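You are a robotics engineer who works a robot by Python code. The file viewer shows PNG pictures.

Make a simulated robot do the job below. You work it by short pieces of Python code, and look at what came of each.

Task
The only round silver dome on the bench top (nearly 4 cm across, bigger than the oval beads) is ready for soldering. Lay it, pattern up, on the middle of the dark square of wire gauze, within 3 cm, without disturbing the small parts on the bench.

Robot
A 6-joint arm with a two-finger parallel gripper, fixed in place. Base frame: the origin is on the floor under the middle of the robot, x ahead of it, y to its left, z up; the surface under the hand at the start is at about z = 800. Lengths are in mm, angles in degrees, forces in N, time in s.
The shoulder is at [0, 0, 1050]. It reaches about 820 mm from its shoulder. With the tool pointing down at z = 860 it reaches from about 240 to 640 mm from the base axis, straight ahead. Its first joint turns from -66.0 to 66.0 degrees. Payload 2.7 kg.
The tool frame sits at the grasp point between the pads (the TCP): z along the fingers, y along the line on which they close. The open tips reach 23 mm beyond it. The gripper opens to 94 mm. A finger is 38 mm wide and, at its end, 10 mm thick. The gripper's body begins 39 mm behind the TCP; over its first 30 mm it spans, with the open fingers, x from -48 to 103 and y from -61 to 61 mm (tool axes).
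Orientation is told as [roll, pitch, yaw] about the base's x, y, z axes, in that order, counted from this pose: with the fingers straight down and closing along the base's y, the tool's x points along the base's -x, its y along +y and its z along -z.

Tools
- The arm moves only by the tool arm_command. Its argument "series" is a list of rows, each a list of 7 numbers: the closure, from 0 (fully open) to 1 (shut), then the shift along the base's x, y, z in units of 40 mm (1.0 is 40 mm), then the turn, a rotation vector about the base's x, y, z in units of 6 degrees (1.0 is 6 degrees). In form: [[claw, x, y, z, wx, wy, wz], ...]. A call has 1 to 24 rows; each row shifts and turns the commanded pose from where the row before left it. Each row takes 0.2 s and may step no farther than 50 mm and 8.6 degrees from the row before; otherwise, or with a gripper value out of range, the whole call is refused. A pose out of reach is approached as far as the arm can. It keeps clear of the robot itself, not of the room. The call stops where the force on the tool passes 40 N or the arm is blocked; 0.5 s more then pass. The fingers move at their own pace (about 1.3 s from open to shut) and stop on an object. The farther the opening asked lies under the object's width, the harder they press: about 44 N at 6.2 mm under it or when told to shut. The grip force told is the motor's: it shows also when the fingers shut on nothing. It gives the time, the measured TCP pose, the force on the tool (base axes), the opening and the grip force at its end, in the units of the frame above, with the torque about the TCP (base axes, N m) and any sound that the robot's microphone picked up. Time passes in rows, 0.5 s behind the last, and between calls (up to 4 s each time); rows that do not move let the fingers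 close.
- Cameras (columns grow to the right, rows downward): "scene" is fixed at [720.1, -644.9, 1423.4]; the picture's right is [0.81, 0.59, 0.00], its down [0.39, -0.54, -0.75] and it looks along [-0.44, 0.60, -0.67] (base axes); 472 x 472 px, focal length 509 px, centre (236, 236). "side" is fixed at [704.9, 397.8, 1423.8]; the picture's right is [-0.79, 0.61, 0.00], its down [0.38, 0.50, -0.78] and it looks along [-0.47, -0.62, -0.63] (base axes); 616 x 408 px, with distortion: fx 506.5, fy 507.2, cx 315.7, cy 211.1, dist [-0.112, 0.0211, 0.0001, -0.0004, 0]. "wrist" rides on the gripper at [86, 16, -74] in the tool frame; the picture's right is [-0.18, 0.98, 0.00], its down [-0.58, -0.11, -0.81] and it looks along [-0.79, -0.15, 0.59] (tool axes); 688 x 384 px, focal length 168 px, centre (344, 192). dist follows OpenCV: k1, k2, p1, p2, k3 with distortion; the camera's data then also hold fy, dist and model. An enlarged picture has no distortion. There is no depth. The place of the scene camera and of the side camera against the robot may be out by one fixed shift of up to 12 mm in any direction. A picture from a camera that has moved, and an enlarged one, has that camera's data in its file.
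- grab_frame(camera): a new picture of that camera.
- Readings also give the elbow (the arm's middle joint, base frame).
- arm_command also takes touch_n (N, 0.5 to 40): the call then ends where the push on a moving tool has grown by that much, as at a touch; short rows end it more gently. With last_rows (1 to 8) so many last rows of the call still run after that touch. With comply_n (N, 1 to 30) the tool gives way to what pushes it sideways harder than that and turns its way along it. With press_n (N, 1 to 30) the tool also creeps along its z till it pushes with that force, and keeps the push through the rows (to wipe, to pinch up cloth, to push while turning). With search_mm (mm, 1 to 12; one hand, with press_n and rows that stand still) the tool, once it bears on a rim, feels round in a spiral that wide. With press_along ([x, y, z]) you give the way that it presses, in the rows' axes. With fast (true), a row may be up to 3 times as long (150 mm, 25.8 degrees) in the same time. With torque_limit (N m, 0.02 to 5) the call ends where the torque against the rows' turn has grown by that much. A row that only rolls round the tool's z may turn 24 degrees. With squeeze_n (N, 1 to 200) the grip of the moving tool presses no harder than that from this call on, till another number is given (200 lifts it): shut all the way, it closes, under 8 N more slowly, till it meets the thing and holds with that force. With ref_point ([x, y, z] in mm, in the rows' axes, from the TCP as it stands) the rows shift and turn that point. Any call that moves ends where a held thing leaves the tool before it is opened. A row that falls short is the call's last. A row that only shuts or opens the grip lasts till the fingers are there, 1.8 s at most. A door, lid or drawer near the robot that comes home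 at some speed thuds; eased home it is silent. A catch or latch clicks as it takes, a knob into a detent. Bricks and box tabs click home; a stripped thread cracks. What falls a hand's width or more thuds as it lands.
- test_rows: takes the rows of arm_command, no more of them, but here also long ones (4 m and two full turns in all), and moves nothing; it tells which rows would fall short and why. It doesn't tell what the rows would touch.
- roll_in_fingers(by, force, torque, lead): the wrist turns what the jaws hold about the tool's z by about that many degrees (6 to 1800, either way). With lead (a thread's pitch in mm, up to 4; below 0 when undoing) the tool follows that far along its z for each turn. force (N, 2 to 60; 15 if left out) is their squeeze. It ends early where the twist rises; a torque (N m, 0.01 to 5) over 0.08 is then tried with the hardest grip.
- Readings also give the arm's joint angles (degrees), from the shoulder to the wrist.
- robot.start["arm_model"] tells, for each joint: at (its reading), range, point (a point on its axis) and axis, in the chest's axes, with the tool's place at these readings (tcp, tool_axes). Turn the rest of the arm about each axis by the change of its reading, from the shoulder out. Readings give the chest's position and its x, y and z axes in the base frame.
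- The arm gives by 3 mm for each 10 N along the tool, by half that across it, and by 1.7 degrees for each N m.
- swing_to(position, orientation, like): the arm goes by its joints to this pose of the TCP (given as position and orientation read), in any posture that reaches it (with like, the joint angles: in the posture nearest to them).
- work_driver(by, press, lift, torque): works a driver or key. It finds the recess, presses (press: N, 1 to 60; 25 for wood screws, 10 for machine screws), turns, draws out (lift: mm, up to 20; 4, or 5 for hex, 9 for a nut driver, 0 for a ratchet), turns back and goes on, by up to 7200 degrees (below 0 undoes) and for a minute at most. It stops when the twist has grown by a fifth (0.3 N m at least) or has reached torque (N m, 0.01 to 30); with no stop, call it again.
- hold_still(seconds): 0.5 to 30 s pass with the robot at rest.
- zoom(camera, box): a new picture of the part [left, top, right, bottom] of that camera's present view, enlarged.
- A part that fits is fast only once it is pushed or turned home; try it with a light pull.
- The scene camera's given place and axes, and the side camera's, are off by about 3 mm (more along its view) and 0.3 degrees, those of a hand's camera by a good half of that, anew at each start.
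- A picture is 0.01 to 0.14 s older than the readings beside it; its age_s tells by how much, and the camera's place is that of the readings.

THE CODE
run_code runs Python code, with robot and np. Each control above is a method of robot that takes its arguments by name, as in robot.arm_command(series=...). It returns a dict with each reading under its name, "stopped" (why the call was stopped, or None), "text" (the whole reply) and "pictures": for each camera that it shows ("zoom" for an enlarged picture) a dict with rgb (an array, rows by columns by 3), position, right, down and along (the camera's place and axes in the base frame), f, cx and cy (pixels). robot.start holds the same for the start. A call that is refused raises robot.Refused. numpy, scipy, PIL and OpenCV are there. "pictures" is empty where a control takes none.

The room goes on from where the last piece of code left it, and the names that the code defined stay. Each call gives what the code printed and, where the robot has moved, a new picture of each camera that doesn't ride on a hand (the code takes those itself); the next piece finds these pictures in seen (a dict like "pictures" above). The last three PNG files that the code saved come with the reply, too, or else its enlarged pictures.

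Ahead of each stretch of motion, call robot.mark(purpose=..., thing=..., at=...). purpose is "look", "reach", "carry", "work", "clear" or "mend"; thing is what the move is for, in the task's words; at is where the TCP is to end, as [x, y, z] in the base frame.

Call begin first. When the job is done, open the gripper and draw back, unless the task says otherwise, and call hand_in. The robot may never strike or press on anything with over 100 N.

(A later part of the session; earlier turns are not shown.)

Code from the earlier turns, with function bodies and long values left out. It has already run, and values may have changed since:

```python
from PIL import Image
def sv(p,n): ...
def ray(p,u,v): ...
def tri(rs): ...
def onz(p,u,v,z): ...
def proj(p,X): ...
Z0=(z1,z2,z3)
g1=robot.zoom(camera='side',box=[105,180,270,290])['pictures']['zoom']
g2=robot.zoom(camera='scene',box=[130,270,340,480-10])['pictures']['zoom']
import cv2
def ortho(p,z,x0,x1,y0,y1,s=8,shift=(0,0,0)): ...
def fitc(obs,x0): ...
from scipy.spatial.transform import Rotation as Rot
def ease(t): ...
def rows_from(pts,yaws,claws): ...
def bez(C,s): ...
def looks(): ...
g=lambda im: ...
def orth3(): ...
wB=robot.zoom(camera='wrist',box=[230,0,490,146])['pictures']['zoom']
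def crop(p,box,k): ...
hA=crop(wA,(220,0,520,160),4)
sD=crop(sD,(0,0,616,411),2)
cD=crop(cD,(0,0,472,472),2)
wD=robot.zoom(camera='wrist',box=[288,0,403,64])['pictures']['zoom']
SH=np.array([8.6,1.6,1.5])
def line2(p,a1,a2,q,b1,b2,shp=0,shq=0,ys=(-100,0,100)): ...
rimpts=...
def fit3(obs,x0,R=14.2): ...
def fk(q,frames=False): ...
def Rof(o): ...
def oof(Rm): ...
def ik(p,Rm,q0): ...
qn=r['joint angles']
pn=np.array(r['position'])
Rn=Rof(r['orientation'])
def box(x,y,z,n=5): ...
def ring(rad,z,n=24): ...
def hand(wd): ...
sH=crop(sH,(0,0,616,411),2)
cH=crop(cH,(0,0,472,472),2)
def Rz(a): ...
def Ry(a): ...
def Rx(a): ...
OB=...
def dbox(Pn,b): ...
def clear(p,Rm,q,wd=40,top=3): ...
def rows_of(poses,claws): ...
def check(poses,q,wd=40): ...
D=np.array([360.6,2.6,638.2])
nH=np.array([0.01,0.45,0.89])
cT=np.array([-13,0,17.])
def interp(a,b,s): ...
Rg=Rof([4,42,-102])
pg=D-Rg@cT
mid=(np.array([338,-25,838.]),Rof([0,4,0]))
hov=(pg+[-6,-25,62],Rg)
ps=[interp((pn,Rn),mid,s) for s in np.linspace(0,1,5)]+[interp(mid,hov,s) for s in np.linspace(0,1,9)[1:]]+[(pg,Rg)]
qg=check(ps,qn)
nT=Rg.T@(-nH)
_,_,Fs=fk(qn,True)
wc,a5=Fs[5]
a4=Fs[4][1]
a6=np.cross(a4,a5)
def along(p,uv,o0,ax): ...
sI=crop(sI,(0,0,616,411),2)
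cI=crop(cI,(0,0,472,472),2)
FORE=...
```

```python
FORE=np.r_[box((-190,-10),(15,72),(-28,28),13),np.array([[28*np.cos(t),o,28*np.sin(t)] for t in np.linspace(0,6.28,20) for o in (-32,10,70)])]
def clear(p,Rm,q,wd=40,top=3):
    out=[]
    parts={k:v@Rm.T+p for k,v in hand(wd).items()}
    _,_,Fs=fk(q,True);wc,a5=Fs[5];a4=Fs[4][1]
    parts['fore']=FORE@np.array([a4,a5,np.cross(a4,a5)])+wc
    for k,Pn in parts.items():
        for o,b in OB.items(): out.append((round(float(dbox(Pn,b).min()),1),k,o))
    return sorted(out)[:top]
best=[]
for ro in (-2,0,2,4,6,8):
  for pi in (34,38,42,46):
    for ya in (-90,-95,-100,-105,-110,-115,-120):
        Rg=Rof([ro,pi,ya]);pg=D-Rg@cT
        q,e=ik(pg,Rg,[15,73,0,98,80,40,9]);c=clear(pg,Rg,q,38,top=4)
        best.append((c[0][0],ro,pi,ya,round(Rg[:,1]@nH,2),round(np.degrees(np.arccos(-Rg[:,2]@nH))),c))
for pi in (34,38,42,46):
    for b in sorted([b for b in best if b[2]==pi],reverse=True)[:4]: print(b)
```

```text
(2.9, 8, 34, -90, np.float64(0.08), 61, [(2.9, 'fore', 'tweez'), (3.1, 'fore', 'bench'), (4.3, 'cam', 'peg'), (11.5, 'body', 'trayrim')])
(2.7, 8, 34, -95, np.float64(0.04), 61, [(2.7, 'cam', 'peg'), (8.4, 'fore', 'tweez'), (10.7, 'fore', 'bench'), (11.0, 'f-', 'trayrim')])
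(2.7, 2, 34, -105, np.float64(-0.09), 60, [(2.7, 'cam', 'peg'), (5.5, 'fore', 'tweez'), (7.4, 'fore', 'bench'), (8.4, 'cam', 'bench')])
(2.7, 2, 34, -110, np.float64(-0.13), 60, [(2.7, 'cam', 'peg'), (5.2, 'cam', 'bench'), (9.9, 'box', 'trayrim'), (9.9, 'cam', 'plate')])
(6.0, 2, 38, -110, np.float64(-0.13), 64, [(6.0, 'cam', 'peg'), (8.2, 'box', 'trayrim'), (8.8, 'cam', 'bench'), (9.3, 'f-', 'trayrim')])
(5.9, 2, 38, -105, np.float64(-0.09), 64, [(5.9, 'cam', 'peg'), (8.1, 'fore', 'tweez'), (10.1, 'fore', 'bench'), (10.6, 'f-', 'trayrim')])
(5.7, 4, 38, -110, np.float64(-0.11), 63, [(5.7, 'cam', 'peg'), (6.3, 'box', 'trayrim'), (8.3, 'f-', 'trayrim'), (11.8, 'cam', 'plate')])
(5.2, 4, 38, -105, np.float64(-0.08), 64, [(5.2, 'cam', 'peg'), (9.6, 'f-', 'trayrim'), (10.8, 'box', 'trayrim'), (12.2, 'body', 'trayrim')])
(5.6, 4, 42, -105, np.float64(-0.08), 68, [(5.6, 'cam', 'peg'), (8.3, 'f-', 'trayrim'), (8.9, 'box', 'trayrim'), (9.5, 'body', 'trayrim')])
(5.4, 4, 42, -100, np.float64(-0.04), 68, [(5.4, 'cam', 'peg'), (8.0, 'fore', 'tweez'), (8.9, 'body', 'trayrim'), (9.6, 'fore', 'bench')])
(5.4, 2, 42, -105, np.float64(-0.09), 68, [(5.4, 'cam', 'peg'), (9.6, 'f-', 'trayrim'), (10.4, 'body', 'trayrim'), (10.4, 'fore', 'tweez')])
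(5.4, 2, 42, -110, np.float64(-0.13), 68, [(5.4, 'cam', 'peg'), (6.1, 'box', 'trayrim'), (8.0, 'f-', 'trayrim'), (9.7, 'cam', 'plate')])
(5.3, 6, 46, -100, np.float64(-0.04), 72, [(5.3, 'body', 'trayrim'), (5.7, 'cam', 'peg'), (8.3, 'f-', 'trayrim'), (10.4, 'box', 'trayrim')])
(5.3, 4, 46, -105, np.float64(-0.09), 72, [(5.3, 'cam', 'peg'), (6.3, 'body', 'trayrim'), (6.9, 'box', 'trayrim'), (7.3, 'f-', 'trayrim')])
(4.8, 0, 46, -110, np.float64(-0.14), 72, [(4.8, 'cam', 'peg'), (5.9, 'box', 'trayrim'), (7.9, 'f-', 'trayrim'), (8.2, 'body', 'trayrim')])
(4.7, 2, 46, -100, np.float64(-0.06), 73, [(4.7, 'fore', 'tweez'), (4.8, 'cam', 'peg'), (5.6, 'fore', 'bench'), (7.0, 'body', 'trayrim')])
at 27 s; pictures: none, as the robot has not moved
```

```python
print('cup',tri([ray(g1,484,342),ray(g2,346,56)])[0]+SH,'tin',tri([ray(g1,329,351),ray(g2,381,137)])[0]+SH)
print('tray end',onz(sD,275,370,658)+SH,onz(sD,238,385,658)+SH,onz(sD,250,392,658)+SH,'basket end',onz(sD,303,290,698)+SH,onz(sD,200,348,698)+SH)
OB['cup']=((455,510),(-165,-110),(800,828));OB['tin']=((485,600),(-210,-30),(800,818));OB['pen']=((415,560),(-215,-170),(800,809));OB['beads']=((320,440),(-130,-45),(625,648))
best=[]
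for ro in (-2,-4,-6,-8,-10,-12):
  for pi in (-15,-20,-25,-29):
    for ya in (90,85,80,75,70,65):
        Rg=Rof([ro,pi,ya]);pg=D-Rg@np.array([12,0,16.5])
        q,e=ik(pg,Rg,[10,70,0,98,70,30,-130]);c=clear(pg,Rg,q,38,top=4)
        best.append((c[0][0],ro,pi,ya,round(float(Rg[:,1]@nH),2),round(np.degrees(np.arccos(-Rg[:,2]@nH))),q[4:].round().tolist(),c))
for pi in (-15,-20,-25,-29):
    for b in sorted([b for b in best if b[2]==pi],reverse=True)[:5]: print(b)
```

```text
cup [ 465.7 -148.7  819. ] tin [ 521.7 -192.6  812.7]
tray end [ 314.34299966 -162.14582946  659.5       ] [ 337.0241125  -165.67341317  659.5       ] [ 334.7279795  -157.56006562  659.5       ] basket end [ 288.24931949 -170.60562084  699.5       ] [ 357.71630665 -169.60149958  699.5       ]
(11.3, -12, -15, 90, -0.16, 44, [104.0, 17.0, -200.0], [(11.3, 'f+', 'trayrim'), (11.8, 'fore', 'tweez'), (16.9, 'body', 'trayrim'), (16.9, 'fore', 'bench')])
(11.2, -8, -15, 70, 0.04, 40, [113.0, 14.0, -189.0], [(11.2, 'f+', 'trayrim'), (11.5, 'fore', 'tweez'), (13.0, 'body', 'apron'), (17.8, 'fore', 'bench')])
(11.2, -8, -15, 65, 0.07, 40, [122.0, 14.0, -194.0], [(11.2, 'f+', 'trayrim'), (12.9, 'body', 'apron'), (17.3, 'fore', 'tweez'), (20.9, 'body', 'trayrim')])
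(10.8, -10, -15, 80, -0.06, 42, [109.0, 15.0, -195.0], [(10.8, 'f+', 'trayrim'), (11.8, 'fore', 'tweez'), (16.4, 'body', 'apron'), (17.6, 'fore', 'bench')])
(10.2, -10, -15, 75, -0.02, 41, [118.0, 15.0, -199.0], [(10.2, 'f+', 'trayrim'), (15.7, 'body', 'apron'), (17.1, 'fore', 'tweez'), (19.2, 'body', 'trayrim')])
(11.0, -12, -20, 90, -0.15, 48, [97.0, 22.0, -193.0], [(11.0, 'f+', 'trayrim'), (11.6, 'fore', 'tweez'), (14.8, 'body', 'trayrim'), (15.1, 'cam', 'basket')])
(10.9, -6, -20, 65, 0.11, 45, [109.0, 18.0, -181.0], [(10.9, 'f+', 'trayrim'), (13.4, 'body', 'apron'), (13.7, 'fore', 'tweez'), (19.1, 'fore', 'bench')])
(10.4, -8, -20, 75, 0.01, 46, [103.0, 19.0, -184.0], [(10.4, 'f+', 'trayrim'), (11.5, 'fore', 'tweez'), (15.0, 'body', 'apron'), (16.2, 'fore', 'bench')])
(9.9, -8, -20, 70, 0.05, 45, [110.0, 19.0, -188.0], [(9.9, 'f+', 'trayrim'), (15.1, 'body', 'apron'), (16.5, 'fore', 'tweez'), (18.9, 'body', 'trayrim')])
(9.9, -10, -20, 80, -0.05, 47, [104.0, 20.0, -191.0], [(9.9, 'f+', 'trayrim'), (14.0, 'fore', 'tweez'), (16.9, 'body', 'trayrim'), (17.0, 'body', 'apron')])
(10.5, -4, -25, 65, 0.14, 50, [101.0, 24.0, -175.0], [(10.5, 'f+', 'trayrim'), (13.2, 'fore', 'tweez'), (13.8, 'cam', 'trayrim'), (14.0, 'body', 'apron')])
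(10.4, -10, -25, 85, -0.08, 52, [93.0, 26.0, -185.0], [(10.4, 'cam', 'trayrim'), (10.4, 'f+', 'trayrim'), (11.0, 'fore', 'tweez'), (13.5, 'cam', 'basket')])
(10.2, -8, -25, 80, -0.02, 52, [93.0, 25.0, -181.0], [(10.2, 'fore', 'tweez'), (10.4, 'f+', 'trayrim'), (11.7, 'cam', 'trayrim'), (13.9, 'fore', 'bench')])
(9.8, -6, -25, 70, 0.08, 50, [101.0, 24.0, -179.0], [(9.8, 'f+', 'trayrim'), (13.3, 'cam', 'trayrim'), (14.1, 'fore', 'tweez'), (15.0, 'body', 'apron')])
(9.4, -8, -25, 75, 0.02, 51, [100.0, 25.0, -184.0], [(9.4, 'f+', 'trayrim'), (12.3, 'cam', 'trayrim'), (15.0, 'fore', 'tweez'), (16.3, 'body', 'apron')])
(6.5, -8, -29, 65, 0.1, 53, [113.0, 29.0, -190.0], [(6.5, 'cam', 'trayrim'), (7.2, 'f+', 'trayrim'), (15.1, 'body', 'trayrim'), (19.4, 'body', 'apron')])
(6.4, -2, -29, 70, 0.12, 55, [88.0, 28.0, -167.0], [(6.4, 'cam', 'trayrim'), (6.9, 'fore', 'tweez'), (10.0, 'fore', 'bench'), (10.3, 'cam', 'trayend')])
(6.4, -4, -29, 75, 0.07, 55, [87.0, 29.0, -171.0], [(6.4, 'cam', 'trayrim'), (6.8, 'fore', 'tweez'), (9.0, 'cam', 'trayend'), (9.9, 'fore', 'bench')])
(6.4, -10, -29, 65, 0.08, 53, [119.0, 30.0, -196.0], [(6.4, 'f+', 'trayrim'), (7.7, 'cam', 'trayrim'), (13.7, 'body', 'trayrim'), (21.3, 'body', 'apron')])
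(6.3, -2, -29, 65, 0.16, 54, [95.0, 28.0, -170.0], [(6.3, 'cam', 'trayrim'), (10.3, 'f+', 'trayrim'), (12.4, 'fore', 'tweez'), (14.1, 'body', 'apron')])
at 27 s; pictures: none, as the robot has not moved
```

```python
OB['trayend']=((303,500),(-166,-150),(620,661));OB['basket']=((280,480),(-295,-166),(620,702));OB['beads']=((320,440),(-150,-45),(625,648))
best=[]
for ro in (2,0,-2,-4,-6,-8):
  for pi in (-22,-25,-28,-31):
    for ya in (95,90,85,80,75,70):
        Rg=Rof([ro,pi,ya]);pg=D-Rg@np.array([12,0,16.5])
        q,e=ik(pg,Rg,[10,70,0,98,-90,-30,0]);c=clear(pg,Rg,q,38,top=5)
        best.append((c[0][0],ro,pi,ya,round(float(Rg[:,1]@nH),2),round(np.degrees(np.arccos(-Rg[:,2]@nH))),q[4:].round().tolist(),c))
for pi in (-22,-25,-28,-31):
    for b in sorted([b for b in best if b[2]==pi],reverse=True)[:5]: print(b)
Rg=Rof([-5,-27,80]);cT=np.array([12,0,16.5]);nT=Rg.T@(-nH)
for yaw in (60,75,90,110,130):
  for al in (70,):
    Rp=Rof([0,al,yaw]);pp=np.array([480,-294,845])-Rp@cT
    for q0 in ([15,50,0,100,-80,50,0],[15,50,0,100,90,-50,-170]):
        q,e=ik(pp,Rp,q0);print(yaw,al,(Rp@nT).round(2),q.round(0),e.round(1),clear(pp,Rp,q,28,4))
```

```text
(14.2, -6, -22, 90, -0.08, 49, [-67.0, -25.0, -30.0], [(14.2, 'body', 'apron'), (14.7, 'f+', 'trayrim'), (19.2, 'body', 'trayrim'), (20.1, 'cam', 'trayrim'), (22.9, 'wrist', 'tweez')])
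(13.5, -8, -22, 95, -0.14, 50, [-67.0, -25.0, -34.0], [(13.5, 'f+', 'trayrim'), (15.5, 'body', 'apron'), (17.5, 'body', 'trayrim'), (22.5, 'cam', 'trayrim'), (24.2, 'wrist', 'tweez')])
(13.4, -8, -22, 90, -0.1, 50, [-61.0, -26.0, -35.0], [(13.4, 'f+', 'trayrim'), (16.4, 'body', 'apron'), (17.5, 'body', 'trayrim'), (18.0, 'cam', 'trayrim'), (25.4, 'body', 'bench')])
(13.3, -6, -22, 85, -0.04, 49, [-60.0, -25.0, -30.0], [(13.3, 'f+', 'trayrim'), (13.6, 'body', 'apron'), (18.3, 'cam', 'trayrim'), (19.2, 'body', 'trayrim'), (24.4, 'body', 'bench')])
(12.7, -6, -22, 95, -0.12, 50, [-74.0, -24.0, -29.0], [(12.7, 'body', 'apron'), (14.2, 'f+', 'trayrim'), (18.3, 'wrist', 'tweez'), (19.2, 'body', 'trayrim'), (21.2, 'wrist', 'bench')])
(14.2, -6, -25, 90, -0.07, 52, [-72.0, -27.0, -27.0], [(14.2, 'body', 'apron'), (14.5, 'f+', 'trayrim'), (15.3, 'cam', 'trayrim'), (17.6, 'body', 'trayrim'), (23.0, 'wrist', 'tweez')])
(13.8, -8, -25, 95, -0.13, 53, [-73.0, -27.0, -31.0], [(13.8, 'f+', 'trayrim'), (15.5, 'body', 'apron'), (15.9, 'body', 'trayrim'), (18.8, 'cam', 'trayrim'), (23.6, 'wrist', 'tweez')])
(13.0, -8, -25, 90, -0.1, 52, [-66.0, -28.0, -32.0], [(13.0, 'cam', 'trayrim'), (13.2, 'f+', 'trayrim'), (15.9, 'body', 'trayrim'), (16.4, 'body', 'apron'), (24.7, 'cam', 'beads')])
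(12.9, -6, -25, 85, -0.04, 52, [-65.0, -28.0, -28.0], [(12.9, 'f+', 'trayrim'), (13.0, 'cam', 'trayrim'), (13.9, 'body', 'apron'), (17.6, 'body', 'trayrim'), (25.1, 'body', 'bench')])
(12.5, -6, -25, 95, -0.11, 52, [-79.0, -26.0, -25.0], [(12.5, 'body', 'apron'), (14.5, 'f+', 'trayrim'), (16.9, 'wrist', 'tweez'), (17.6, 'body', 'trayrim'), (20.5, 'wrist', 'bench')])
(14.2, -8, -28, 95, -0.13, 56, [-78.0, -30.0, -28.0], [(14.2, 'body', 'trayrim'), (14.2, 'f+', 'trayrim'), (14.7, 'cam', 'trayrim'), (15.4, 'body', 'apron'), (19.2, 'cam', 'beads')])
(12.4, -6, -28, 95, -0.11, 55, [-84.0, -29.0, -22.0], [(12.4, 'body', 'apron'), (14.6, 'f+', 'trayrim'), (15.6, 'wrist', 'tweez'), (15.9, 'body', 'trayrim'), (18.1, 'cam', 'trayrim')])
(12.2, -4, -28, 90, -0.05, 55, [-83.0, -28.0, -19.0], [(12.2, 'body', 'apron'), (13.4, 'cam', 'trayrim'), (15.6, 'f+', 'trayrim'), (15.7, 'wrist', 'tweez'), (17.5, 'body', 'trayrim')])
(10.7, -6, -28, 90, -0.07, 55, [-76.0, -29.0, -24.0], [(10.7, 'cam', 'trayrim'), (14.2, 'body', 'apron'), (14.3, 'f+', 'trayrim'), (15.9, 'body', 'trayrim'), (20.5, 'cam', 'beads')])
(10.0, -2, -28, 85, 0.01, 55, [-81.0, -28.0, -15.0], [(10.0, 'body', 'apron'), (10.6, 'cam', 'trayrim'), (15.0, 'f+', 'trayrim'), (16.0, 'wrist', 'tweez'), (19.1, 'body', 'trayrim')])
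(12.2, -6, -31, 95, -0.1, 58, [-88.0, -31.0, -20.0], [(12.2, 'body', 'apron'), (14.0, 'body', 'trayrim'), (14.7, 'f+', 'trayrim'), (14.7, 'wrist', 'tweez'), (14.8, 'cam', 'beads')])
(11.8, -8, -31, 95, -0.12, 59, [-83.0, -32.0, -25.0], [(11.8, 'cam', 'trayrim'), (12.4, 'body', 'trayrim'), (13.7, 'cam', 'beads'), (14.4, 'f+', 'trayrim'), (15.4, 'body', 'apron')])
(9.0, -2, -31, 90, -0.03, 58, [-93.0, -31.0, -12.0], [(9.0, 'wrist', 'tweez'), (9.8, 'body', 'apron'), (11.4, 'cam', 'trayrim'), (13.5, 'wrist', 'bench'), (15.4, 'cam', 'beads')])
(8.1, -4, -31, 95, -0.09, 58, [-95.0, -31.0, -14.0], [(8.1, 'wrist', 'tweez'), (9.0, 'body', 'apron'), (11.8, 'wrist', 'bench'), (15.1, 'cam', 'beads'), (15.1, 'f+', 'trayrim')])
(8.1, -4, -31, 90, -0.05, 58, [-86.0, -31.0, -17.0], [(8.1, 'cam', 'trayrim'), (12.2, 'body', 'apron'), (15.1, 'cam', 'beads'), (15.4, 'f+', 'trayrim'), (15.6, 'body', 'trayrim')])
60 70 [-0.4  -0.73  0.55] [ 11.  78.   0.  60. -63.  87. -39.] 0.0 [(-2.9, 'box', 'tin'), (1.6, 'box', 'gauze2'), (2.4, 'box', 'pen'), (6.6, 'box', 'bench')]
60 70 [-0.4  -0.73  0.55] [  15.   80.    0.   41.  115.  -92. -236.] 0.0 [(-2.9, 'box', 'tin'), (1.6, 'box', 'gauze2'), (2.4, 'box', 'pen'), (6.6, 'box', 'bench')]
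75 70 [-0.2  -0.81  0.55] [ 11.  70.   0.  79. -76.  75. -32.] 0.0 [(-2.9, 'box', 'tin'), (0.5, 'box', 'pen'), (1.6, 'box', 'gauze2'), (6.6, 'box', 'bench')]
75 70 [-0.2  -0.81  0.55] [  14.   72.    0.   60.  106.  -78. -230.] 0.0 [(-2.9, 'box', 'tin'), (0.5, 'box', 'pen'), (1.6, 'box', 'gauze2'), (6.6, 'box', 'bench')]
90 70 [ 0.02 -0.83  0.55] [ 14.  64.   0.  94. -95.  66. -24.] 0.0 [(-4.2, 'box', 'tin'), (1.3, 'box', 'pen'), (1.6, 'box', 'gauze2'), (6.6, 'box', 'bench')]
90 70 [ 0.02 -0.83  0.55] [  13.   66.    0.   74.   93.  -66. -223.] 0.0 [(-4.2, 'box', 'tin'), (1.3, 'box', 'pen'), (1.6, 'box', 'gauze2'), (6.6, 'box', 'bench')]
110 70 [ 0.3  -0.78  0.55] [  20.   59.    0.  106. -125.   61.  -13.] 0.0 [(0.6, 'box', 'pen'), (1.6, 'box', 'gauze2'), (6.6, 'box', 'bench'), (7.6, 'f+', 'gauze')]
110 70 [ 0.3  -0.78  0.55] [  14.   60.    0.   90.   70.  -56. -210.] 0.0 [(0.6, 'box', 'pen'), (1.6, 'box', 'gauze2'), (6.6, 'box', 'bench'), (7.6, 'f+', 'gauze')]
130 70 [ 0.55 -0.63  0.55] [  30.   57.    0.  112. -158.   59.   -5.] 0.0 [(1.6, 'box', 'gauze2'), (4.4, 'box', 'pen'), (6.6, 'box', 'bench'), (7.6, 'f+', 'gauze')]
130 70 [ 0.55 -0.63  0.55] [  18.   57.    0.  102.   39.  -53. -193.] 0.0 [(1.6, 'box', 'gauze2'), (4.4, 'box', 'pen'), (6.6, 'box', 'bench'), (7.6, 'f+', 'gauze')]
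at 27 s; pictures: none, as the robot has not moved
```

```python
def slerp(Ra,Rb,s): return Rot.from_rotvec(Rot.from_matrix(Rb@Ra.T).as_rotvec()*s).as_matrix()@Ra
goal=np.array([325,-95,845.]);Rb=Rof([0,0,80])
n=7;ps=[(bez([pn,pn+[-22,-5,22],goal],s),slerp(Rn,Rb,s)) for s in ease(np.arange(n+1)/n)]
check(ps,qn,43)
OPEN=1-38/94
robot.mark(purpose='mend',thing='round silver dome',at=[361,5,658])
r=robot.arm_command(series=rows_of(ps,[OPEN]*n));print(r['text'])
wE=robot.grab_frame(camera='wrist')['pictures']['wrist']
u,v=proj(wE,D);print(u,v)
wF=robot.zoom(camera='wrist',box=[int(u-57),int(v-42),int(u+58),int(v+22)])['pictures']['zoom']
wG=robot.zoom(camera='wrist',box=[210,0,460,140])['pictures']['zoom']
sv(wF,'a.png');Image.fromarray(g(crop(wG,(0,0,688,384),2)['rgb'])).save('b.png')
Image.fromarray(g(ortho(wG,637,280,440,-180,60,s=4))).save('c.png')
```

```text
[378.  46. 829.] [-1.  0. 68.] [-15.  38. 118.  -2.  22. -51.] 0.0 [(-0.1, 'f-', 'peg'), (3.8, 'f-', 'plate')]
[375.  45. 832.] [-1.  0. 69.] [-15.  38. 119.  -2.  22. -52.] 0.0 [(1.9, 'f-', 'peg'), (6.6, 'f-', 'plate')]
[369.  40. 837.] [-1.  0. 70.] [-14.  36. 121.  -2.  22. -55.] 0.0 [(7.0, 'f-', 'peg'), (12.5, 'f-', 'plate')]
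[359.  23. 842.] [-1.  0. 73.] [-12.  34. 123.  -1.  22. -60.] 0.0 [(12.5, 'f-', 'peg'), (19.3, 'f-', 'plate')]
[347.  -9. 846.] [-1.  0. 75.] [ -7.  33. 125.  -1.  21. -68.] 0.0 [(23.2, 'f-', 'peg'), (28.5, 'f-', 'plate')]
[336. -48. 846.] [-0.  0. 78.] [ -0.  32. 127.  -0.  21. -77.] 0.0 [(38.7, 'f-', 'tweez'), (45.8, 'f-', 'bench')]
[328. -82. 846.] [-0.  0. 79.] [  6.  32. 127.  -0.  21. -85.] 0.0 [(46.7, 'f-', 'tweez'), (53.1, 'f-', 'bench')]
[325. -95. 845.] [ 0.  0. 80.] [  8.  32. 127.   0.  21. -88.] 0.0 [(49.7, 'f-', 'tweez'), (55.8, 'f-', 'bench')]
time: 29.3
position: [328.1, -96.2, 846.9]
orientation: [0.0, -0.3, 80.2]
force: [0.1, -0.1, 0.4]
ft_torque: [-0.01, 0.04, 0.02]
width: 39.1
gripper_force: 0.0
joint angles: [8.3, 32.3, 0.0, 125.9, 0.7, 21.8, -89.1]
elbow: [191.9, -24.7, 1305.5]
joints allow a turn about the tool's z of: [260.0, -80.0]
chest position: [-0.3, -0.5, 1050.0]
chest axes: [[1.0, 0.0, 0.0], [0.0, 1.0, 0.0], [0.0, 0.0, 1.0]]
345.1901062770343 132.38954385134122
at 29 s; pictures: scene, side, a.png, b.png, c.png
```

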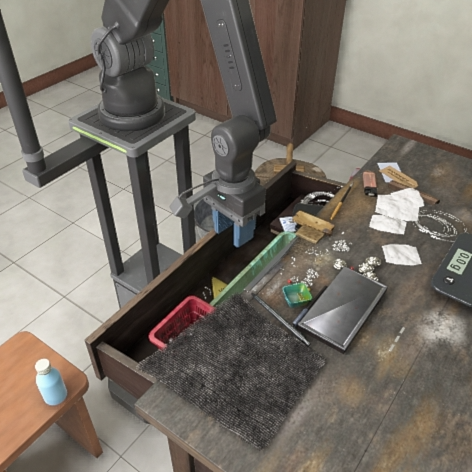

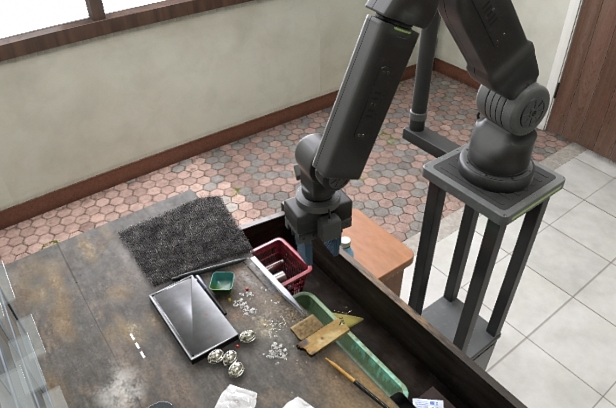

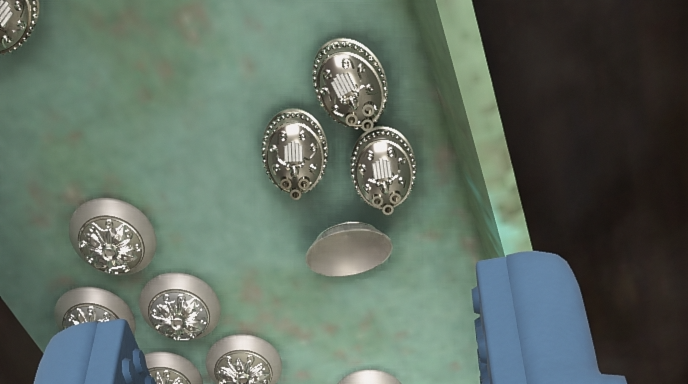

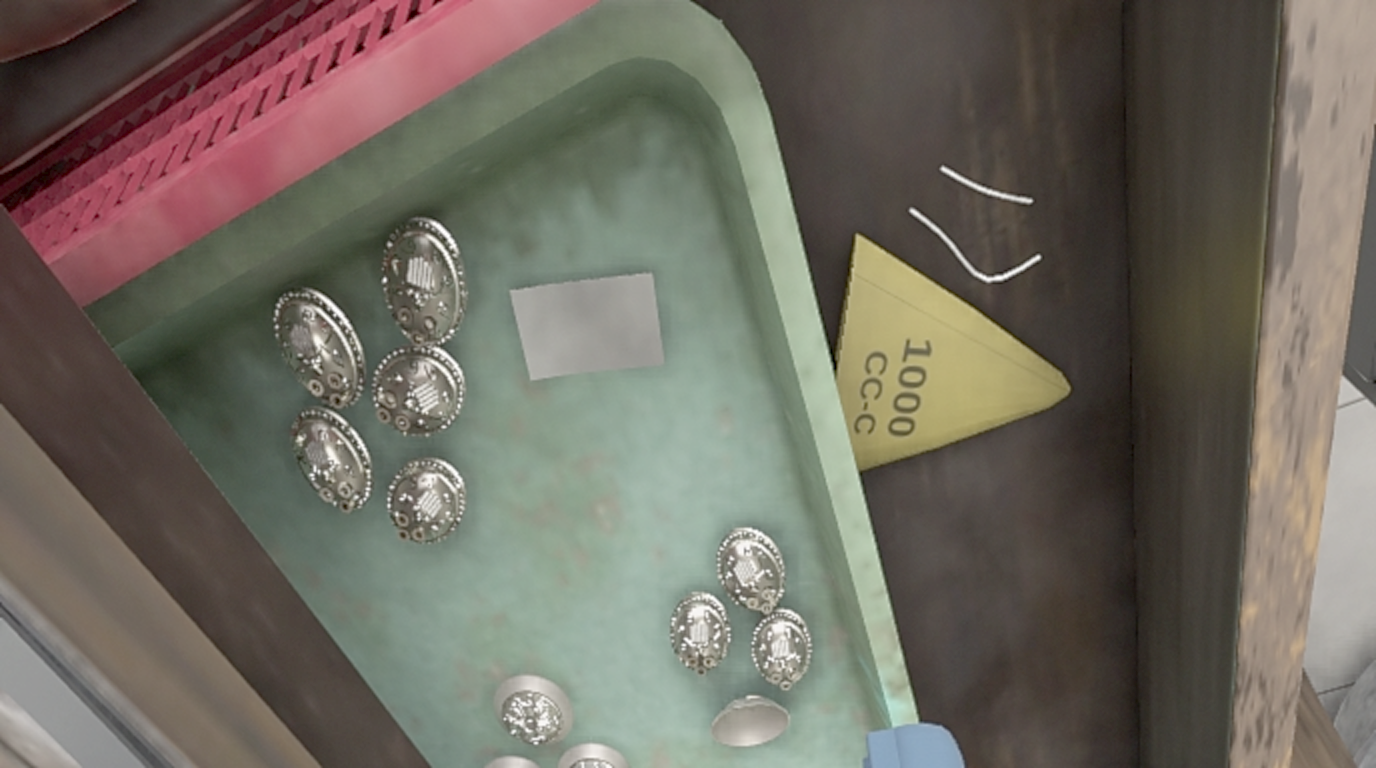

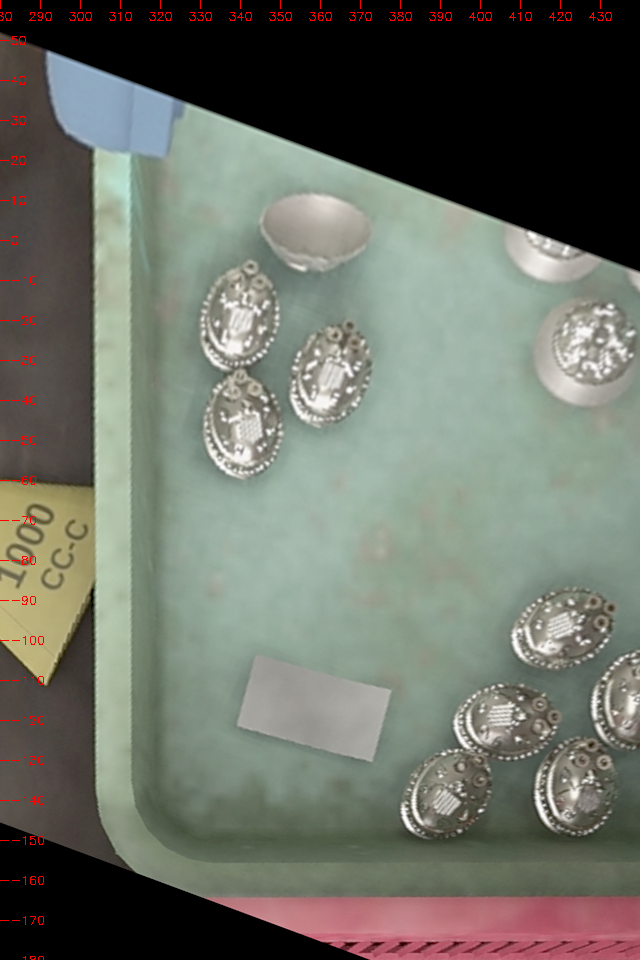

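```python
rimF=[(306,259),(311,270),(325,276),(345,276),(368,270),(386,259),(393,247),(387,236),(372,230),(352,229),(330,235),(313,246)]
print(fit3([(wF,rimF)],[360,2,638,-0.45,0]),fit3([(wD,rimpts),(wF,rimF)],[360,2,638,-0.45,0]))
print('centre',tri([ray(wD,325.5,149.5),ray(wF,349.5,252.7)]))
print('bead2 ring',tri([ray(wD,371,12),ray(wF,388,210)]),'bead1 ring',tri([ray(wD,207,14),ray(wF,296,195)]))
wB2=crop(wB,(0,0,688,384),2)
print('dome A top',tri([ray(wB2,275,224),ray(wF,109,251)]),'B',tri([ray(wB2,396,343),ray(wF,179,321)]))
wG2=crop(wG,(0,0,688,384),2)
o,d=ray(Z0[0],535,108);o2,d2_=ray(cD,483,461)
print('yellow tip',tri([(o+SH,d),(o2+SH,d2_),ray(wG2,1071,388)]))
print('tray outer rim',line2(sD,(445,517),(645,716),wG2,(770,115),(915,718),SH,0))
print('front inner top',line2(sD,(193,44),(1094,821),wG2,(1283,0),(1228,760),SH,0))
print('apron bottom',line2(hA,(0,22),(400,510),wG2,(0,205),(425,765)), [onz(wG2,425,765,z).round() for z in (700,715,730)],[onz(hA,0,22,z).round() for z in (700,715,730)])
print('tray end outer',onz(wG2,200,238,659),onz(wG2,590,10,659),'inner',onz(wG2,200,305,659))
for uv in ((384,168),(294,152),(350,84)): print('bead',onz(wF,*uv,635).round(1))
```

```text
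(array([359.2,   5.4, 634.8]), array([0.  , 0.46, 0.89]), np.float64(0.21)) (array([359.6,   2.7, 638.8]), array([0.01, 0.47, 0.88]), np.float64(1.54))
centre (array([359. ,   2. , 639.4]), [1.1, 1.1])
bead2 ring (array([342.9,  -8.3, 640.1]), [1.1, 1.1]) bead1 ring (array([367. , -23.5, 641.6]), [1.2, 1.2])
dome A top (array([430.6, -24.4, 638.3]), [0.9, 0.9]) B (array([422.5,   7.6, 638.2]), [1.1, 1.1])
yellow tip (array([243.8, -56.4, 625.5]), [0.7, 1.1, 0.5])
tray outer rim [array([ 303.4, -100. ,  657.5]), array([303.6,   0. , 658.1]), array([303.8, 100. , 658.7])]
front inner top [array([ 233. , -100. ,  730.5]), array([233.2,   0. , 731. ]), array([233.4, 100. , 731.5])]
apron bottom [array([ 428.7, -100. ,  709.7]), array([426.,   0., 715.]), array([423.4, 100. , 720.3])] [array([435., -57., 700.]), array([426., -65., 715.]), array([416., -74., 730.])] [array([433., -69., 700.]), array([426., -66., 715.]), array([419., -63., 730.])]
tray end outer [ 424.6824272  -164.97165585  659.        ] [ 330.42989176 -164.83866402  659.        ] inner [ 433.85094567 -155.99858131  659.        ]
bead [339.5 -18.5 635. ]
bead [362.8 -32.6 635. ]
bead [340.7 -45.5 635. ]
at 29 s; pictures: none, as the robot has not moved
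```

```python
D=np.array([359.7,3,638.]);OB['apron']=((422,1000),(-432,600),(708,770));OB['front']=((212,234),(-370,500),(600,731))
OB['beads']=((378,440),(-150,-85),(625,647));OB['bead2']=((331,350),(-32,-6),(625,641));OB['bead2t']=((334,347),(-56,-10),(625,645));OB['bead1']=((353,374),(-47,-21),(625,645))
cT=np.array([12.5,0,17.]);best=[]
for ro in (1,0,-2,-4):
  for pi in (-25,-28):
    for ya in (86,82,78,74):
        Rg=Rof([ro,pi,ya]);pg=D-Rg@cT
        q,e=ik(pg,Rg,[10,70,0,98,-90,-30,0]);c=clear(pg,Rg,q,37,top=5)
        print(ro,pi,ya,round(float(Rg[:,1]@nH),2),round(np.degrees(np.arccos(-Rg[:,2]@nH))),(hand(37)['f+']@Rg.T+pg)[:,2].min().round(1),c)
qn=np.array(r['joint angles'])
Rg=Rof([-2,-27,82]);pg=D-Rg@cT;print(pg)
ptop=np.array([338,-28,835.]);qt,e=ik(ptop,Rg,[10,40,0,128,-90,-30,0]);print(qt.round(1),e)
for s in np.linspace(0,1,7):
    q=qn+(qt-qn)*s;p,Rm=fk(q);print(p.round(),oof(Rm).round(),clear(p,Rm,q,38,2))
ph=pg+[-2,0,28]
ps=[(bez([ptop,[338,-5,715],ph],s),Rg) for s in ease(np.arange(11)/10)]
check(ps,qt,38)
```

```text
1 -25 86 0.03 52 630.1 [(1.7, 'f+', 'bead2'), (3.5, 'f+', 'bead2t'), (5.2, 'wrist', 'tweez'), (10.6, 'wrist', 'bench'), (11.8, 'f-', 'bead1')]
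1 -25 82 0.06 52 630.1 [(3.1, 'f+', 'bead2'), (4.8, 'f+', 'bead2t'), (10.1, 'wrist', 'tweez'), (10.6, 'f-', 'bead1'), (12.7, 'body', 'apron')]
1 -25 78 0.09 52 630.1 [(4.4, 'f+', 'bead2'), (6.1, 'f+', 'bead2t'), (9.5, 'f-', 'bead1'), (12.8, 'body', 'apron'), (14.6, 'f+', 'trayrim')]
1 -25 74 0.13 52 630.1 [(5.8, 'f+', 'bead2'), (7.5, 'f+', 'bead2t'), (8.5, 'f-', 'bead1'), (13.1, 'body', 'apron'), (13.8, 'f+', 'trayrim')]
1 -28 86 0.03 55 629.9 [(1.6, 'f+', 'bead2'), (2.9, 'f+', 'bead2t'), (5.5, 'wrist', 'tweez'), (10.9, 'f-', 'bead1'), (11.1, 'wrist', 'bench')]
1 -28 82 0.06 55 629.9 [(2.9, 'f+', 'bead2'), (4.2, 'f+', 'bead2t'), (9.6, 'f-', 'bead1'), (11.2, 'wrist', 'tweez'), (11.8, 'cam', 'trayrim')]
1 -28 78 0.09 55 629.9 [(4.3, 'f+', 'bead2'), (5.6, 'f+', 'bead2t'), (8.5, 'f-', 'bead1'), (11.0, 'cam', 'trayrim'), (13.5, 'body', 'apron')]
1 -28 74 0.12 55 629.9 [(5.7, 'f+', 'bead2'), (7.0, 'f+', 'bead2t'), (7.7, 'f-', 'bead1'), (10.3, 'cam', 'trayrim'), (13.3, 'f+', 'trayrim')]
0 -25 86 0.02 52 629.8 [(1.9, 'f+', 'bead2'), (3.5, 'f+', 'bead2t'), (8.6, 'wrist', 'tweez'), (11.8, 'f-', 'bead1'), (13.4, 'wrist', 'bench')]
0 -25 82 0.05 52 629.8 [(3.2, 'f+', 'bead2'), (4.9, 'f+', 'bead2t'), (10.6, 'f-', 'bead1'), (13.5, 'wrist', 'tweez'), (13.8, 'body', 'apron')]
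0 -25 78 0.08 52 629.8 [(4.6, 'f+', 'bead2'), (6.2, 'f+', 'bead2t'), (9.6, 'f-', 'bead1'), (13.9, 'body', 'apron'), (14.0, 'f+', 'trayrim')]
0 -25 74 0.11 51 629.8 [(6.0, 'f+', 'bead2'), (7.6, 'f+', 'bead2t'), (8.5, 'f-', 'bead1'), (13.3, 'f+', 'trayrim'), (14.1, 'body', 'apron')]
0 -28 86 0.02 55 629.7 [(1.8, 'f+', 'bead2'), (3.0, 'f+', 'bead2t'), (8.8, 'wrist', 'tweez'), (10.8, 'f-', 'bead1'), (13.8, 'cam', 'trayrim')]
0 -28 82 0.05 55 629.7 [(3.1, 'f+', 'bead2'), (4.3, 'f+', 'bead2t'), (9.6, 'f-', 'bead1'), (11.1, 'cam', 'trayrim'), (14.3, 'body', 'apron')]
0 -28 78 0.08 55 629.7 [(4.5, 'f+', 'bead2'), (5.7, 'f+', 'bead2t'), (8.6, 'f-', 'bead1'), (10.6, 'cam', 'trayrim'), (13.7, 'f+', 'trayrim')]
0 -28 74 0.11 54 629.7 [(5.5, 'f+', 'bead2'), (7.2, 'f+', 'bead2t'), (7.9, 'f-', 'bead1'), (10.0, 'cam', 'trayrim'), (12.8, 'f+', 'trayrim')]
-2 -25 86 -0.0 52 628.9 [(2.2, 'f+', 'bead2'), (3.7, 'f+', 'bead2t'), (11.8, 'f-', 'bead1'), (15.0, 'f+', 'trayrim'), (15.3, 'wrist', 'tweez')]
-2 -25 82 0.03 52 628.9 [(3.5, 'f+', 'bead2'), (5.1, 'f+', 'bead2t'), (10.7, 'f-', 'bead1'), (13.9, 'f+', 'trayrim'), (15.7, 'body', 'apron')]
-2 -25 78 0.06 52 628.9 [(4.9, 'f+', 'bead2'), (6.5, 'f+', 'bead2t'), (9.5, 'f-', 'bead1'), (13.1, 'f+', 'trayrim'), (15.4, 'cam', 'trayrim')]
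-2 -25 74 0.09 51 628.9 [(6.0, 'f+', 'bead2'), (8.0, 'f+', 'bead2t'), (8.4, 'f-', 'bead1'), (12.3, 'f+', 'trayrim'), (15.0, 'cam', 'trayrim')]
-2 -28 86 0.0 55 628.8 [(2.1, 'f+', 'bead2'), (3.3, 'f+', 'bead2t'), (10.8, 'f-', 'bead1'), (11.5, 'cam', 'trayrim'), (14.9, 'f+', 'trayrim')]
-2 -28 82 0.03 55 628.8 [(3.4, 'f+', 'bead2'), (4.7, 'f+', 'bead2t'), (9.7, 'f-', 'bead1'), (10.1, 'cam', 'trayrim'), (13.8, 'f+', 'trayrim')]
-2 -28 78 0.06 54 628.8 [(4.5, 'f+', 'bead2'), (6.1, 'f+', 'bead2t'), (8.9, 'f-', 'bead1'), (9.8, 'cam', 'trayrim'), (12.8, 'f+', 'trayrim')]
-2 -28 74 0.09 54 628.8 [(5.3, 'f+', 'bead2'), (7.2, 'f+', 'bead2t'), (7.9, 'f-', 'bead1'), (9.3, 'cam', 'trayrim'), (12.0, 'f+', 'trayrim')]
-4 -25 86 -0.02 52 628.0 [(2.5, 'f+', 'bead2'), (4.0, 'f+', 'bead2t'), (11.8, 'f-', 'bead1'), (14.0, 'f+', 'trayrim'), (14.9, 'cam', 'trayrim')]
-4 -25 82 0.01 52 628.0 [(3.8, 'f+', 'bead2'), (5.4, 'f+', 'bead2t'), (10.5, 'f-', 'bead1'), (13.0, 'f+', 'trayrim'), (14.6, 'cam', 'trayrim')]
-4 -25 78 0.04 51 628.0 [(4.8, 'f+', 'bead2'), (6.8, 'f+', 'bead2t'), (9.4, 'f-', 'bead1'), (12.2, 'f+', 'trayrim'), (14.4, 'cam', 'trayrim')]
-4 -25 74 0.07 51 628.0 [(5.8, 'f+', 'bead2'), (8.0, 'f+', 'bead2t'), (8.4, 'f-', 'bead1'), (11.5, 'f+', 'trayrim'), (14.3, 'cam', 'trayrim')]
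-4 -28 86 -0.02 55 627.9 [(2.4, 'f+', 'bead2'), (3.6, 'f+', 'bead2t'), (9.5, 'cam', 'trayrim'), (10.8, 'f-', 'bead1'), (13.9, 'f+', 'trayrim')]
-4 -28 82 0.01 55 627.9 [(3.5, 'f+', 'bead2'), (5.0, 'f+', 'bead2t'), (9.1, 'cam', 'trayrim'), (9.9, 'f-', 'bead1'), (12.7, 'f+', 'trayrim')]
-4 -28 78 0.04 54 627.9 [(4.2, 'f+', 'bead2'), (6.0, 'f+', 'bead2t'), (8.8, 'cam', 'trayrim'), (8.8, 'f-', 'bead1'), (11.6, 'f+', 'trayrim')]
-4 -28 74 0.07 54 627.9 [(5.2, 'f+', 'bead2'), (7.1, 'f+', 'bead2t'), (7.8, 'f-', 'bead1'), (8.6, 'cam', 'trayrim'), (10.7, 'f+', 'trayrim')]
[359.589073     6.47368831 658.81276495]
[  21.6   36.3    0.   134.  -116.4  -30.1   15.6] 8.50945980346296e-11
[329. -97. 847.] [ 0. -0. 80.] [(49.0, 'f-', 'tweez'), (55.4, 'f-', 'bench')]
[ 352. -125.  847.] [-7.  4. 79.] [(25.8, 'f-', 'tweez'), (35.2, 'f-', 'bench')]
[ 376. -133.  847.] [-14.   3.  79.] [(17.4, 'f-', 'tweez'), (28.4, 'f-', 'pen')]
[ 392. -121.  846.] [-18.  -2.  80.] [(17.6, 'f-', 'tweez'), (24.2, 'f+', 'tweez')]
[394. -94. 842.] [-18. -10.  83.] [(11.5, 'f-', 'tweez'), (22.5, 'f-', 'bench')]
[376. -60. 838.] [-13. -19.  84.] [(4.6, 'f-', 'tweez'), (16.0, 'f-', 'bench')]
[338. -28. 835.] [ -2. -27.  82.] [(31.6, 'f-', 'peg'), (38.0, 'f-', 'plate')]
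[338. -28. 835.] [ -2. -27.  82.] [  22.   36.  134. -116.  -30.   16.] 0.0 [(31.6, 'f-', 'peg'), (38.0, 'f-', 'plate')]
[338. -27. 829.] [ -2. -27.  82.] [  21.   37.  134. -114.  -30.   14.] 0.0 [(27.9, 'f-', 'peg'), (36.1, 'f-', 'plate')]
[338. -24. 813.] [ -2. -27.  82.] [  20.   40.  134. -109.  -28.    9.] 0.0 [(22.5, 'f-', 'peg'), (33.6, 'f-', 'plate')]
[339. -19. 789.] [ -2. -27.  82.] [  18.   44.  133. -101.  -27.    2.] 0.0 [(25.3, 'f-', 'peg'), (28.3, 'body', 'tweez')]
[340. -13. 763.] [ -2. -27.  82.] [ 16.  49. 131. -93. -27.  -5.] 0.0 [(19.8, 'body', 'plate'), (21.1, 'body', 'tweez')]
[343.  -8. 738.] [ -2. -27.  82.] [ 14.  54. 129. -86. -27. -10.] 0.0 [(18.0, 'body', 'plate'), (19.4, 'box', 'peg')]
[346.  -3. 717.] [ -2. -27.  82.] [ 12.  58. 126. -82. -27. -13.] 0.0 [(18.6, 'body', 'bench'), (19.0, 'body', 'tweez')]
[350.   1. 702.] [ -2. -27.  82.] [ 11.  61. 124. -79. -28. -15.] 0.0 [(13.6, 'f+', 'trayrim'), (16.3, 'body', 'bench')]
[354.   4. 693.] [ -2. -27.  82.] [ 10.  63. 122. -78. -28. -15.] 0.0 [(11.5, 'f+', 'trayrim'), (13.8, 'body', 'bench')]
[357.   6. 688.] [ -2. -27.  82.] [ 10.  64. 121. -78. -28. -15.] 0.0 [(11.7, 'body', 'bench'), (13.6, 'f+', 'trayrim')]
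[358.   6. 687.] [ -2. -27.  82.] [ 10.  64. 121. -78. -28. -15.] 0.0 [(10.8, 'body', 'bench'), (14.3, 'f+', 'trayrim')]
at 29 s; pictures: none, as the robot has not moved
```

```python
Rg=Rof([-1,-27,78]);pg=D-Rg@cT;print(pg)
for qt in ([18,34,0,132,-60,-28,-40],[18,33,0,134,-70,-28,-30]):
    qt=np.array(qt,float)
    for s in np.linspace(0,1,7):
        q=qn+(qt-qn)*s;p,Rm=fk(q);print(p.round(),oof(Rm).round(),clear(p,Rm,q,38,2))
    print()
qt=np.array([18,33,0,134,-70,-28,-30.]);ptop,Rtop=fk(qt)
ph=pg+[-6,0,26]
ss=ease(np.arange(13)/12)
ps=[(bez([ptop,[335,-15,770],[335,3,710],ph],s),slerp(Rtop,Rg,min(1,s/0.55))) for s in ss]
check(ps,qt,38)
```

```text
[360.12104145   6.40784875 658.81968518]
[329. -97. 847.] [ 0. -0. 80.] [(49.0, 'f-', 'tweez'), (55.4, 'f-', 'bench')]
[ 348. -117.  847.] [-7.  2. 80.] [(29.3, 'f-', 'tweez'), (38.3, 'f-', 'bench')]
[ 369. -128.  849.] [-14.   2.  80.] [(21.4, 'f-', 'tweez'), (32.8, 'f-', 'bench')]
[ 388. -130.  853.] [-21.   0.  81.] [(26.3, 'f-', 'tweez'), (29.9, 'f+', 'tweez')]
[ 403. -123.  858.] [-26.  -4.  83.] [(20.3, 'f+', 'tweez'), (26.9, 'f-', 'cup')]
[ 413. -109.  863.] [-30. -10.  86.] [(16.2, 'f+', 'tweez'), (25.9, 'f-', 'cup')]
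[417. -88. 868.] [-33. -17.  90.] [(17.5, 'f+', 'tweez'), (28.8, 'f-', 'cup')]

[329. -97. 847.] [ 0. -0. 80.] [(49.0, 'f-', 'tweez'), (55.4, 'f-', 'bench')]
[ 348. -118.  847.] [-7.  3. 80.] [(30.2, 'f-', 'tweez'), (39.2, 'f-', 'bench')]
[ 368. -127.  850.] [-14.   2.  80.] [(22.5, 'f-', 'tweez'), (33.9, 'f-', 'bench')]
[ 385. -126.  854.] [-20.  -0.  81.] [(26.8, 'f-', 'tweez'), (32.8, 'f+', 'tweez')]
[ 398. -115.  858.] [-25.  -5.  84.] [(24.0, 'f+', 'tweez'), (29.6, 'f-', 'cup')]
[404. -95. 862.] [-28. -12.  87.] [(20.3, 'f+', 'tweez'), (27.6, 'f-', 'cup')]
[401. -69. 866.] [-28. -20.  90.] [(23.6, 'f+', 'tweez'), (34.7, 'f+', 'bench')]

[401. -69. 866.] [-28. -20.  90.] [ 18.  33. 134. -70. -28. -30.] 0.0 [(23.6, 'f+', 'tweez'), (34.7, 'f+', 'bench')]
[398. -66. 861.] [-28. -21.  90.] [ 18.  34. 134. -70. -28. -30.] 0.0 [(22.2, 'f+', 'tweez'), (31.7, 'f-', 'tweez')]
[389. -58. 847.] [-25. -22.  89.] [ 17.  35. 135. -68. -28. -30.] 0.0 [(16.5, 'f-', 'tweez'), (26.6, 'f+', 'tweez')]
[376. -47. 826.] [-21. -23.  87.] [ 16.  38. 135. -68. -28. -30.] 0.0 [(-3.1, 'f-', 'tweez'), (7.4, 'f-', 'bench')]
[363. -35. 801.] [-16. -24.  85.] [ 14.  42. 135. -68. -28. -27.] 0.0 [(7.4, 'f-', 'plate'), (9.6, 'f-', 'tweez')]
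[353. -23. 774.] [-10. -25.  82.] [ 13.  47. 133. -72. -27. -21.] 0.0 [(18.7, 'body', 'tweez'), (23.2, 'f-', 'bench')]
[346. -12. 749.] [ -4. -27.  79.] [ 13.  52. 130. -80. -27. -12.] 0.0 [(16.0, 'body', 'plate'), (17.4, 'body', 'tweez')]
[343.  -4. 727.] [ -1. -27.  78.] [ 12.  56. 128. -80. -27. -11.] 0.0 [(19.5, 'box', 'peg'), (20.8, 'body', 'plate')]
[344.   1. 710.] [ -1. -27.  78.] [ 11.  59. 126. -76. -28. -14.] 0.0 [(19.7, 'f+', 'trayrim'), (21.4, 'body', 'bench')]
[347.   4. 698.] [ -1. -27.  78.] [ 10.  62. 125. -74. -28. -15.] 0.0 [(8.5, 'f+', 'trayrim'), (20.1, 'body', 'bench')]
[351.   6. 690.] [ -1. -27.  78.] [ 10.  63. 123. -74. -28. -15.] 0.0 [(7.3, 'f+', 'trayrim'), (17.5, 'body', 'bench')]
[353.   6. 686.] [ -1. -27.  78.] [  9.  64. 122. -74. -28. -15.] 0.0 [(9.3, 'f+', 'trayrim'), (15.4, 'body', 'bench')]
[354.   6. 685.] [ -1. -27.  78.] [  9.  64. 122. -74. -28. -15.] 0.0 [(10.2, 'f+', 'trayrim'), (14.7, 'body', 'bench')]
at 29 s; pictures: none, as the robot has not moved
```

```python
ptop=np.array([305,-35,858.]);qt,e=ik(ptop,Rg,[10,40,0,128,-100,-30,0]);print(qt.round(1))
for s in np.linspace(0,1,11):
    q=qn+(qt-qn)*s;p,Rm=fk(q);print(p.round(),oof(Rm).round(),clear(p,Rm,q,38,2))
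ph=pg+[-4,0,24]
ps=[(bez([ptop,[325,-15,780],[345,5,725],ph],s),Rg) for s in ease(np.arange(11)/10)]
check(ps,qt,38)
```

```text
[  25.3   29.5    0.   140.9 -117.8  -30.3   17. ]
[329. -97. 847.] [ 0. -0. 80.] [(49.0, 'f-', 'tweez'), (55.4, 'f-', 'bench')]
[ 339. -118.  849.] [-4.  3. 79.] [(39.0, 'f-', 'tweez'), (46.9, 'f-', 'bench')]
[ 350. -132.  852.] [-9.  4. 78.] [(30.6, 'f-', 'tweez'), (39.2, 'f-', 'gauze2')]
[ 360. -138.  854.] [-13.   4.  78.] [(27.6, 'f-', 'tweez'), (38.5, 'f-', 'gauze2')]
[ 369. -137.  857.] [-16.   2.  78.] [(29.3, 'f-', 'tweez'), (38.6, 'f-', 'pen')]
[ 374. -129.  858.] [-18.  -2.  79.] [(31.0, 'f-', 'tweez'), (40.3, 'f-', 'pen')]
[ 373. -115.  858.] [-19.  -7.  80.] [(30.7, 'f-', 'tweez'), (42.1, 'f-', 'bench')]
[367. -97. 858.] [-17. -12.  80.] [(30.2, 'f-', 'tweez'), (41.6, 'f-', 'bench')]
[353. -76. 857.] [-14. -18.  81.] [(34.2, 'f-', 'tweez'), (44.6, 'f-', 'bench')]
[333. -55. 857.] [ -9. -23.  80.] [(50.1, 'f-', 'tweez'), (58.0, 'f-', 'bench')]
[305. -35. 858.] [ -1. -27.  78.] [(65.8, 'f-', 'peg'), (76.6, 'f-', 'tweez')]
[305. -35. 858.] [ -1. -27.  78.] [  25.   29.  141. -118.  -30.   17.] 0.0 [(65.8, 'f-', 'peg'), (76.6, 'f-', 'tweez')]
[306. -34. 852.] [ -1. -27.  78.] [  25.   31.  141. -116.  -30.   15.] 0.0 [(60.8, 'f-', 'peg'), (73.1, 'f-', 'tweez')]
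[311. -29. 836.] [ -1. -27.  78.] [  23.   34.  140. -110.  -29.   11.] 0.0 [(48.0, 'f-', 'peg'), (63.1, 'f-', 'plate')]
[317. -23. 813.] [ -1. -27.  78.] [  20.   39.  138. -101.  -27.    4.] 0.0 [(35.3, 'f-', 'peg'), (53.3, 'f-', 'plate')]
[325. -15. 785.] [ -1. -27.  78.] [ 17.  44. 136. -92. -27.  -3.] 0.0 [(32.2, 'f-', 'peg'), (40.4, 'body', 'tweez')]
[334.  -7. 757.] [ -1. -27.  78.] [ 14.  50. 132. -85. -27.  -8.] 0.0 [(24.3, 'body', 'plate'), (26.6, 'box', 'peg')]
[342.  -1. 732.] [ -1. -27.  78.] [ 12.  55. 129. -80. -27. -11.] 0.0 [(18.7, 'box', 'peg'), (19.5, 'body', 'plate')]
[348.   3. 711.] [ -1. -27.  78.] [ 10.  59. 126. -77. -28. -13.] 0.0 [(17.2, 'box', 'peg'), (17.3, 'body', 'bench')]
[353.   6. 695.] [ -1. -27.  78.] [ 10.  62. 123. -75. -28. -14.] 0.0 [(10.5, 'f+', 'trayrim'), (14.8, 'body', 'bench')]
[355.   6. 686.] [ -1. -27.  78.] [  9.  64. 122. -74. -28. -14.] 0.0 [(11.4, 'f+', 'trayrim'), (13.4, 'body', 'bench')]
[356.   6. 683.] [ -1. -27.  78.] [  9.  65. 121. -74. -28. -14.] 0.0 [(11.9, 'f+', 'trayrim'), (13.0, 'body', 'bench')]
at 29 s; pictures: none, as the robot has not moved
```

```python
robot.mark(purpose='mend',thing='round silver dome',at=pg.round(1).tolist())
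r=robot.swing_to(position=ptop.tolist(),orientation=[-1,-27,78],like=qt.round(1).tolist());print(r['text'])
```

```text
time: 32.7
position: [305.0, -34.1, 857.5]
orientation: [-1.1, -27.0, 77.8]
force: [-0.3, -0.5, 0.5]
ft_torque: [0.0, 0.0, -0.01]
width: 39.1
gripper_force: 0.0
joint angles: [25.3, 29.4, 0.0, 141.0, -117.6, -30.2, 16.9]
elbow: [163.3, -78.1, 1316.7]
chest position: [-0.3, -0.5, 1050.0]
chest axes: [[1.0, 0.0, 0.0], [0.0, 1.0, 0.0], [0.0, 0.0, 1.0]]
at 33 s; pictures: scene, side
```

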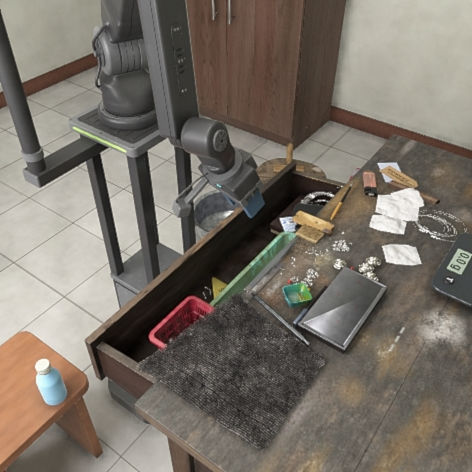

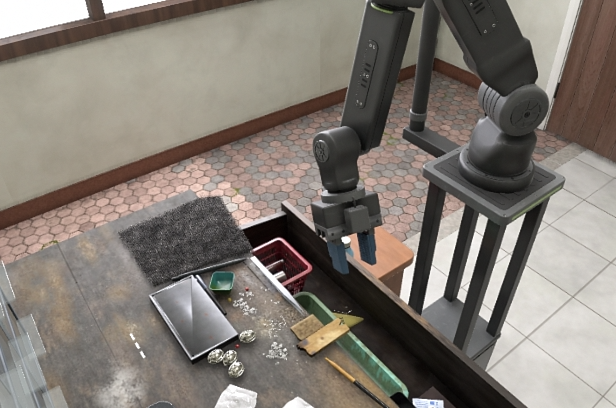

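```python
ph=pg+[-3,0,24]
ps=[(bez([ptop,[327,-15,780],[349,5,725],ph],s),Rg) for s in ease(np.arange(14)/13)]
r=robot.arm_command(series=rows_of(ps,[OPEN]*13));print(ph,r['text'])
wH=robot.grab_frame(camera='wrist')['pictures']['wrist']
u,v=proj(wH,D);print(u,v)
wI=robot.zoom(camera='wrist',box=[int(u-64),int(v-36),int(u+65),int(v+36)])['pictures']['zoom']
sJ=robot.zoom(camera='side',box=[240,240,420,360])['pictures']['zoom']
Image.fromarray(g(wH['rgb'])).save('a.png');sv(wI,'b.png');sv(sJ,'c.png')
```

```text
[357.12104145   6.40784875 682.81968518] time: 35.6
position: [358.4, 6.8, 683.0]
orientation: [-1.1, -27.0, 77.8]
force: [-0.4, 0.3, 1.2]
ft_torque: [0.0, 0.0, 0.01]
width: 39.1
gripper_force: 0.2
joint angles: [9.5, 64.7, 0.0, 120.7, -74.8, -28.0, -13.6]
elbow: [296.5, -50.0, 1162.7]
joints allow a turn about the tool's z of: [180.0, -160.0]
chest position: [-0.3, -0.5, 1050.0]
chest axes: [[1.0, 0.0, 0.0], [0.0, 1.0, 0.0], [0.0, 0.0, 1.0]]
335.74749226652887 119.19853277448587
at 36 s; pictures: scene, side, a.png, b.png, c.png
```

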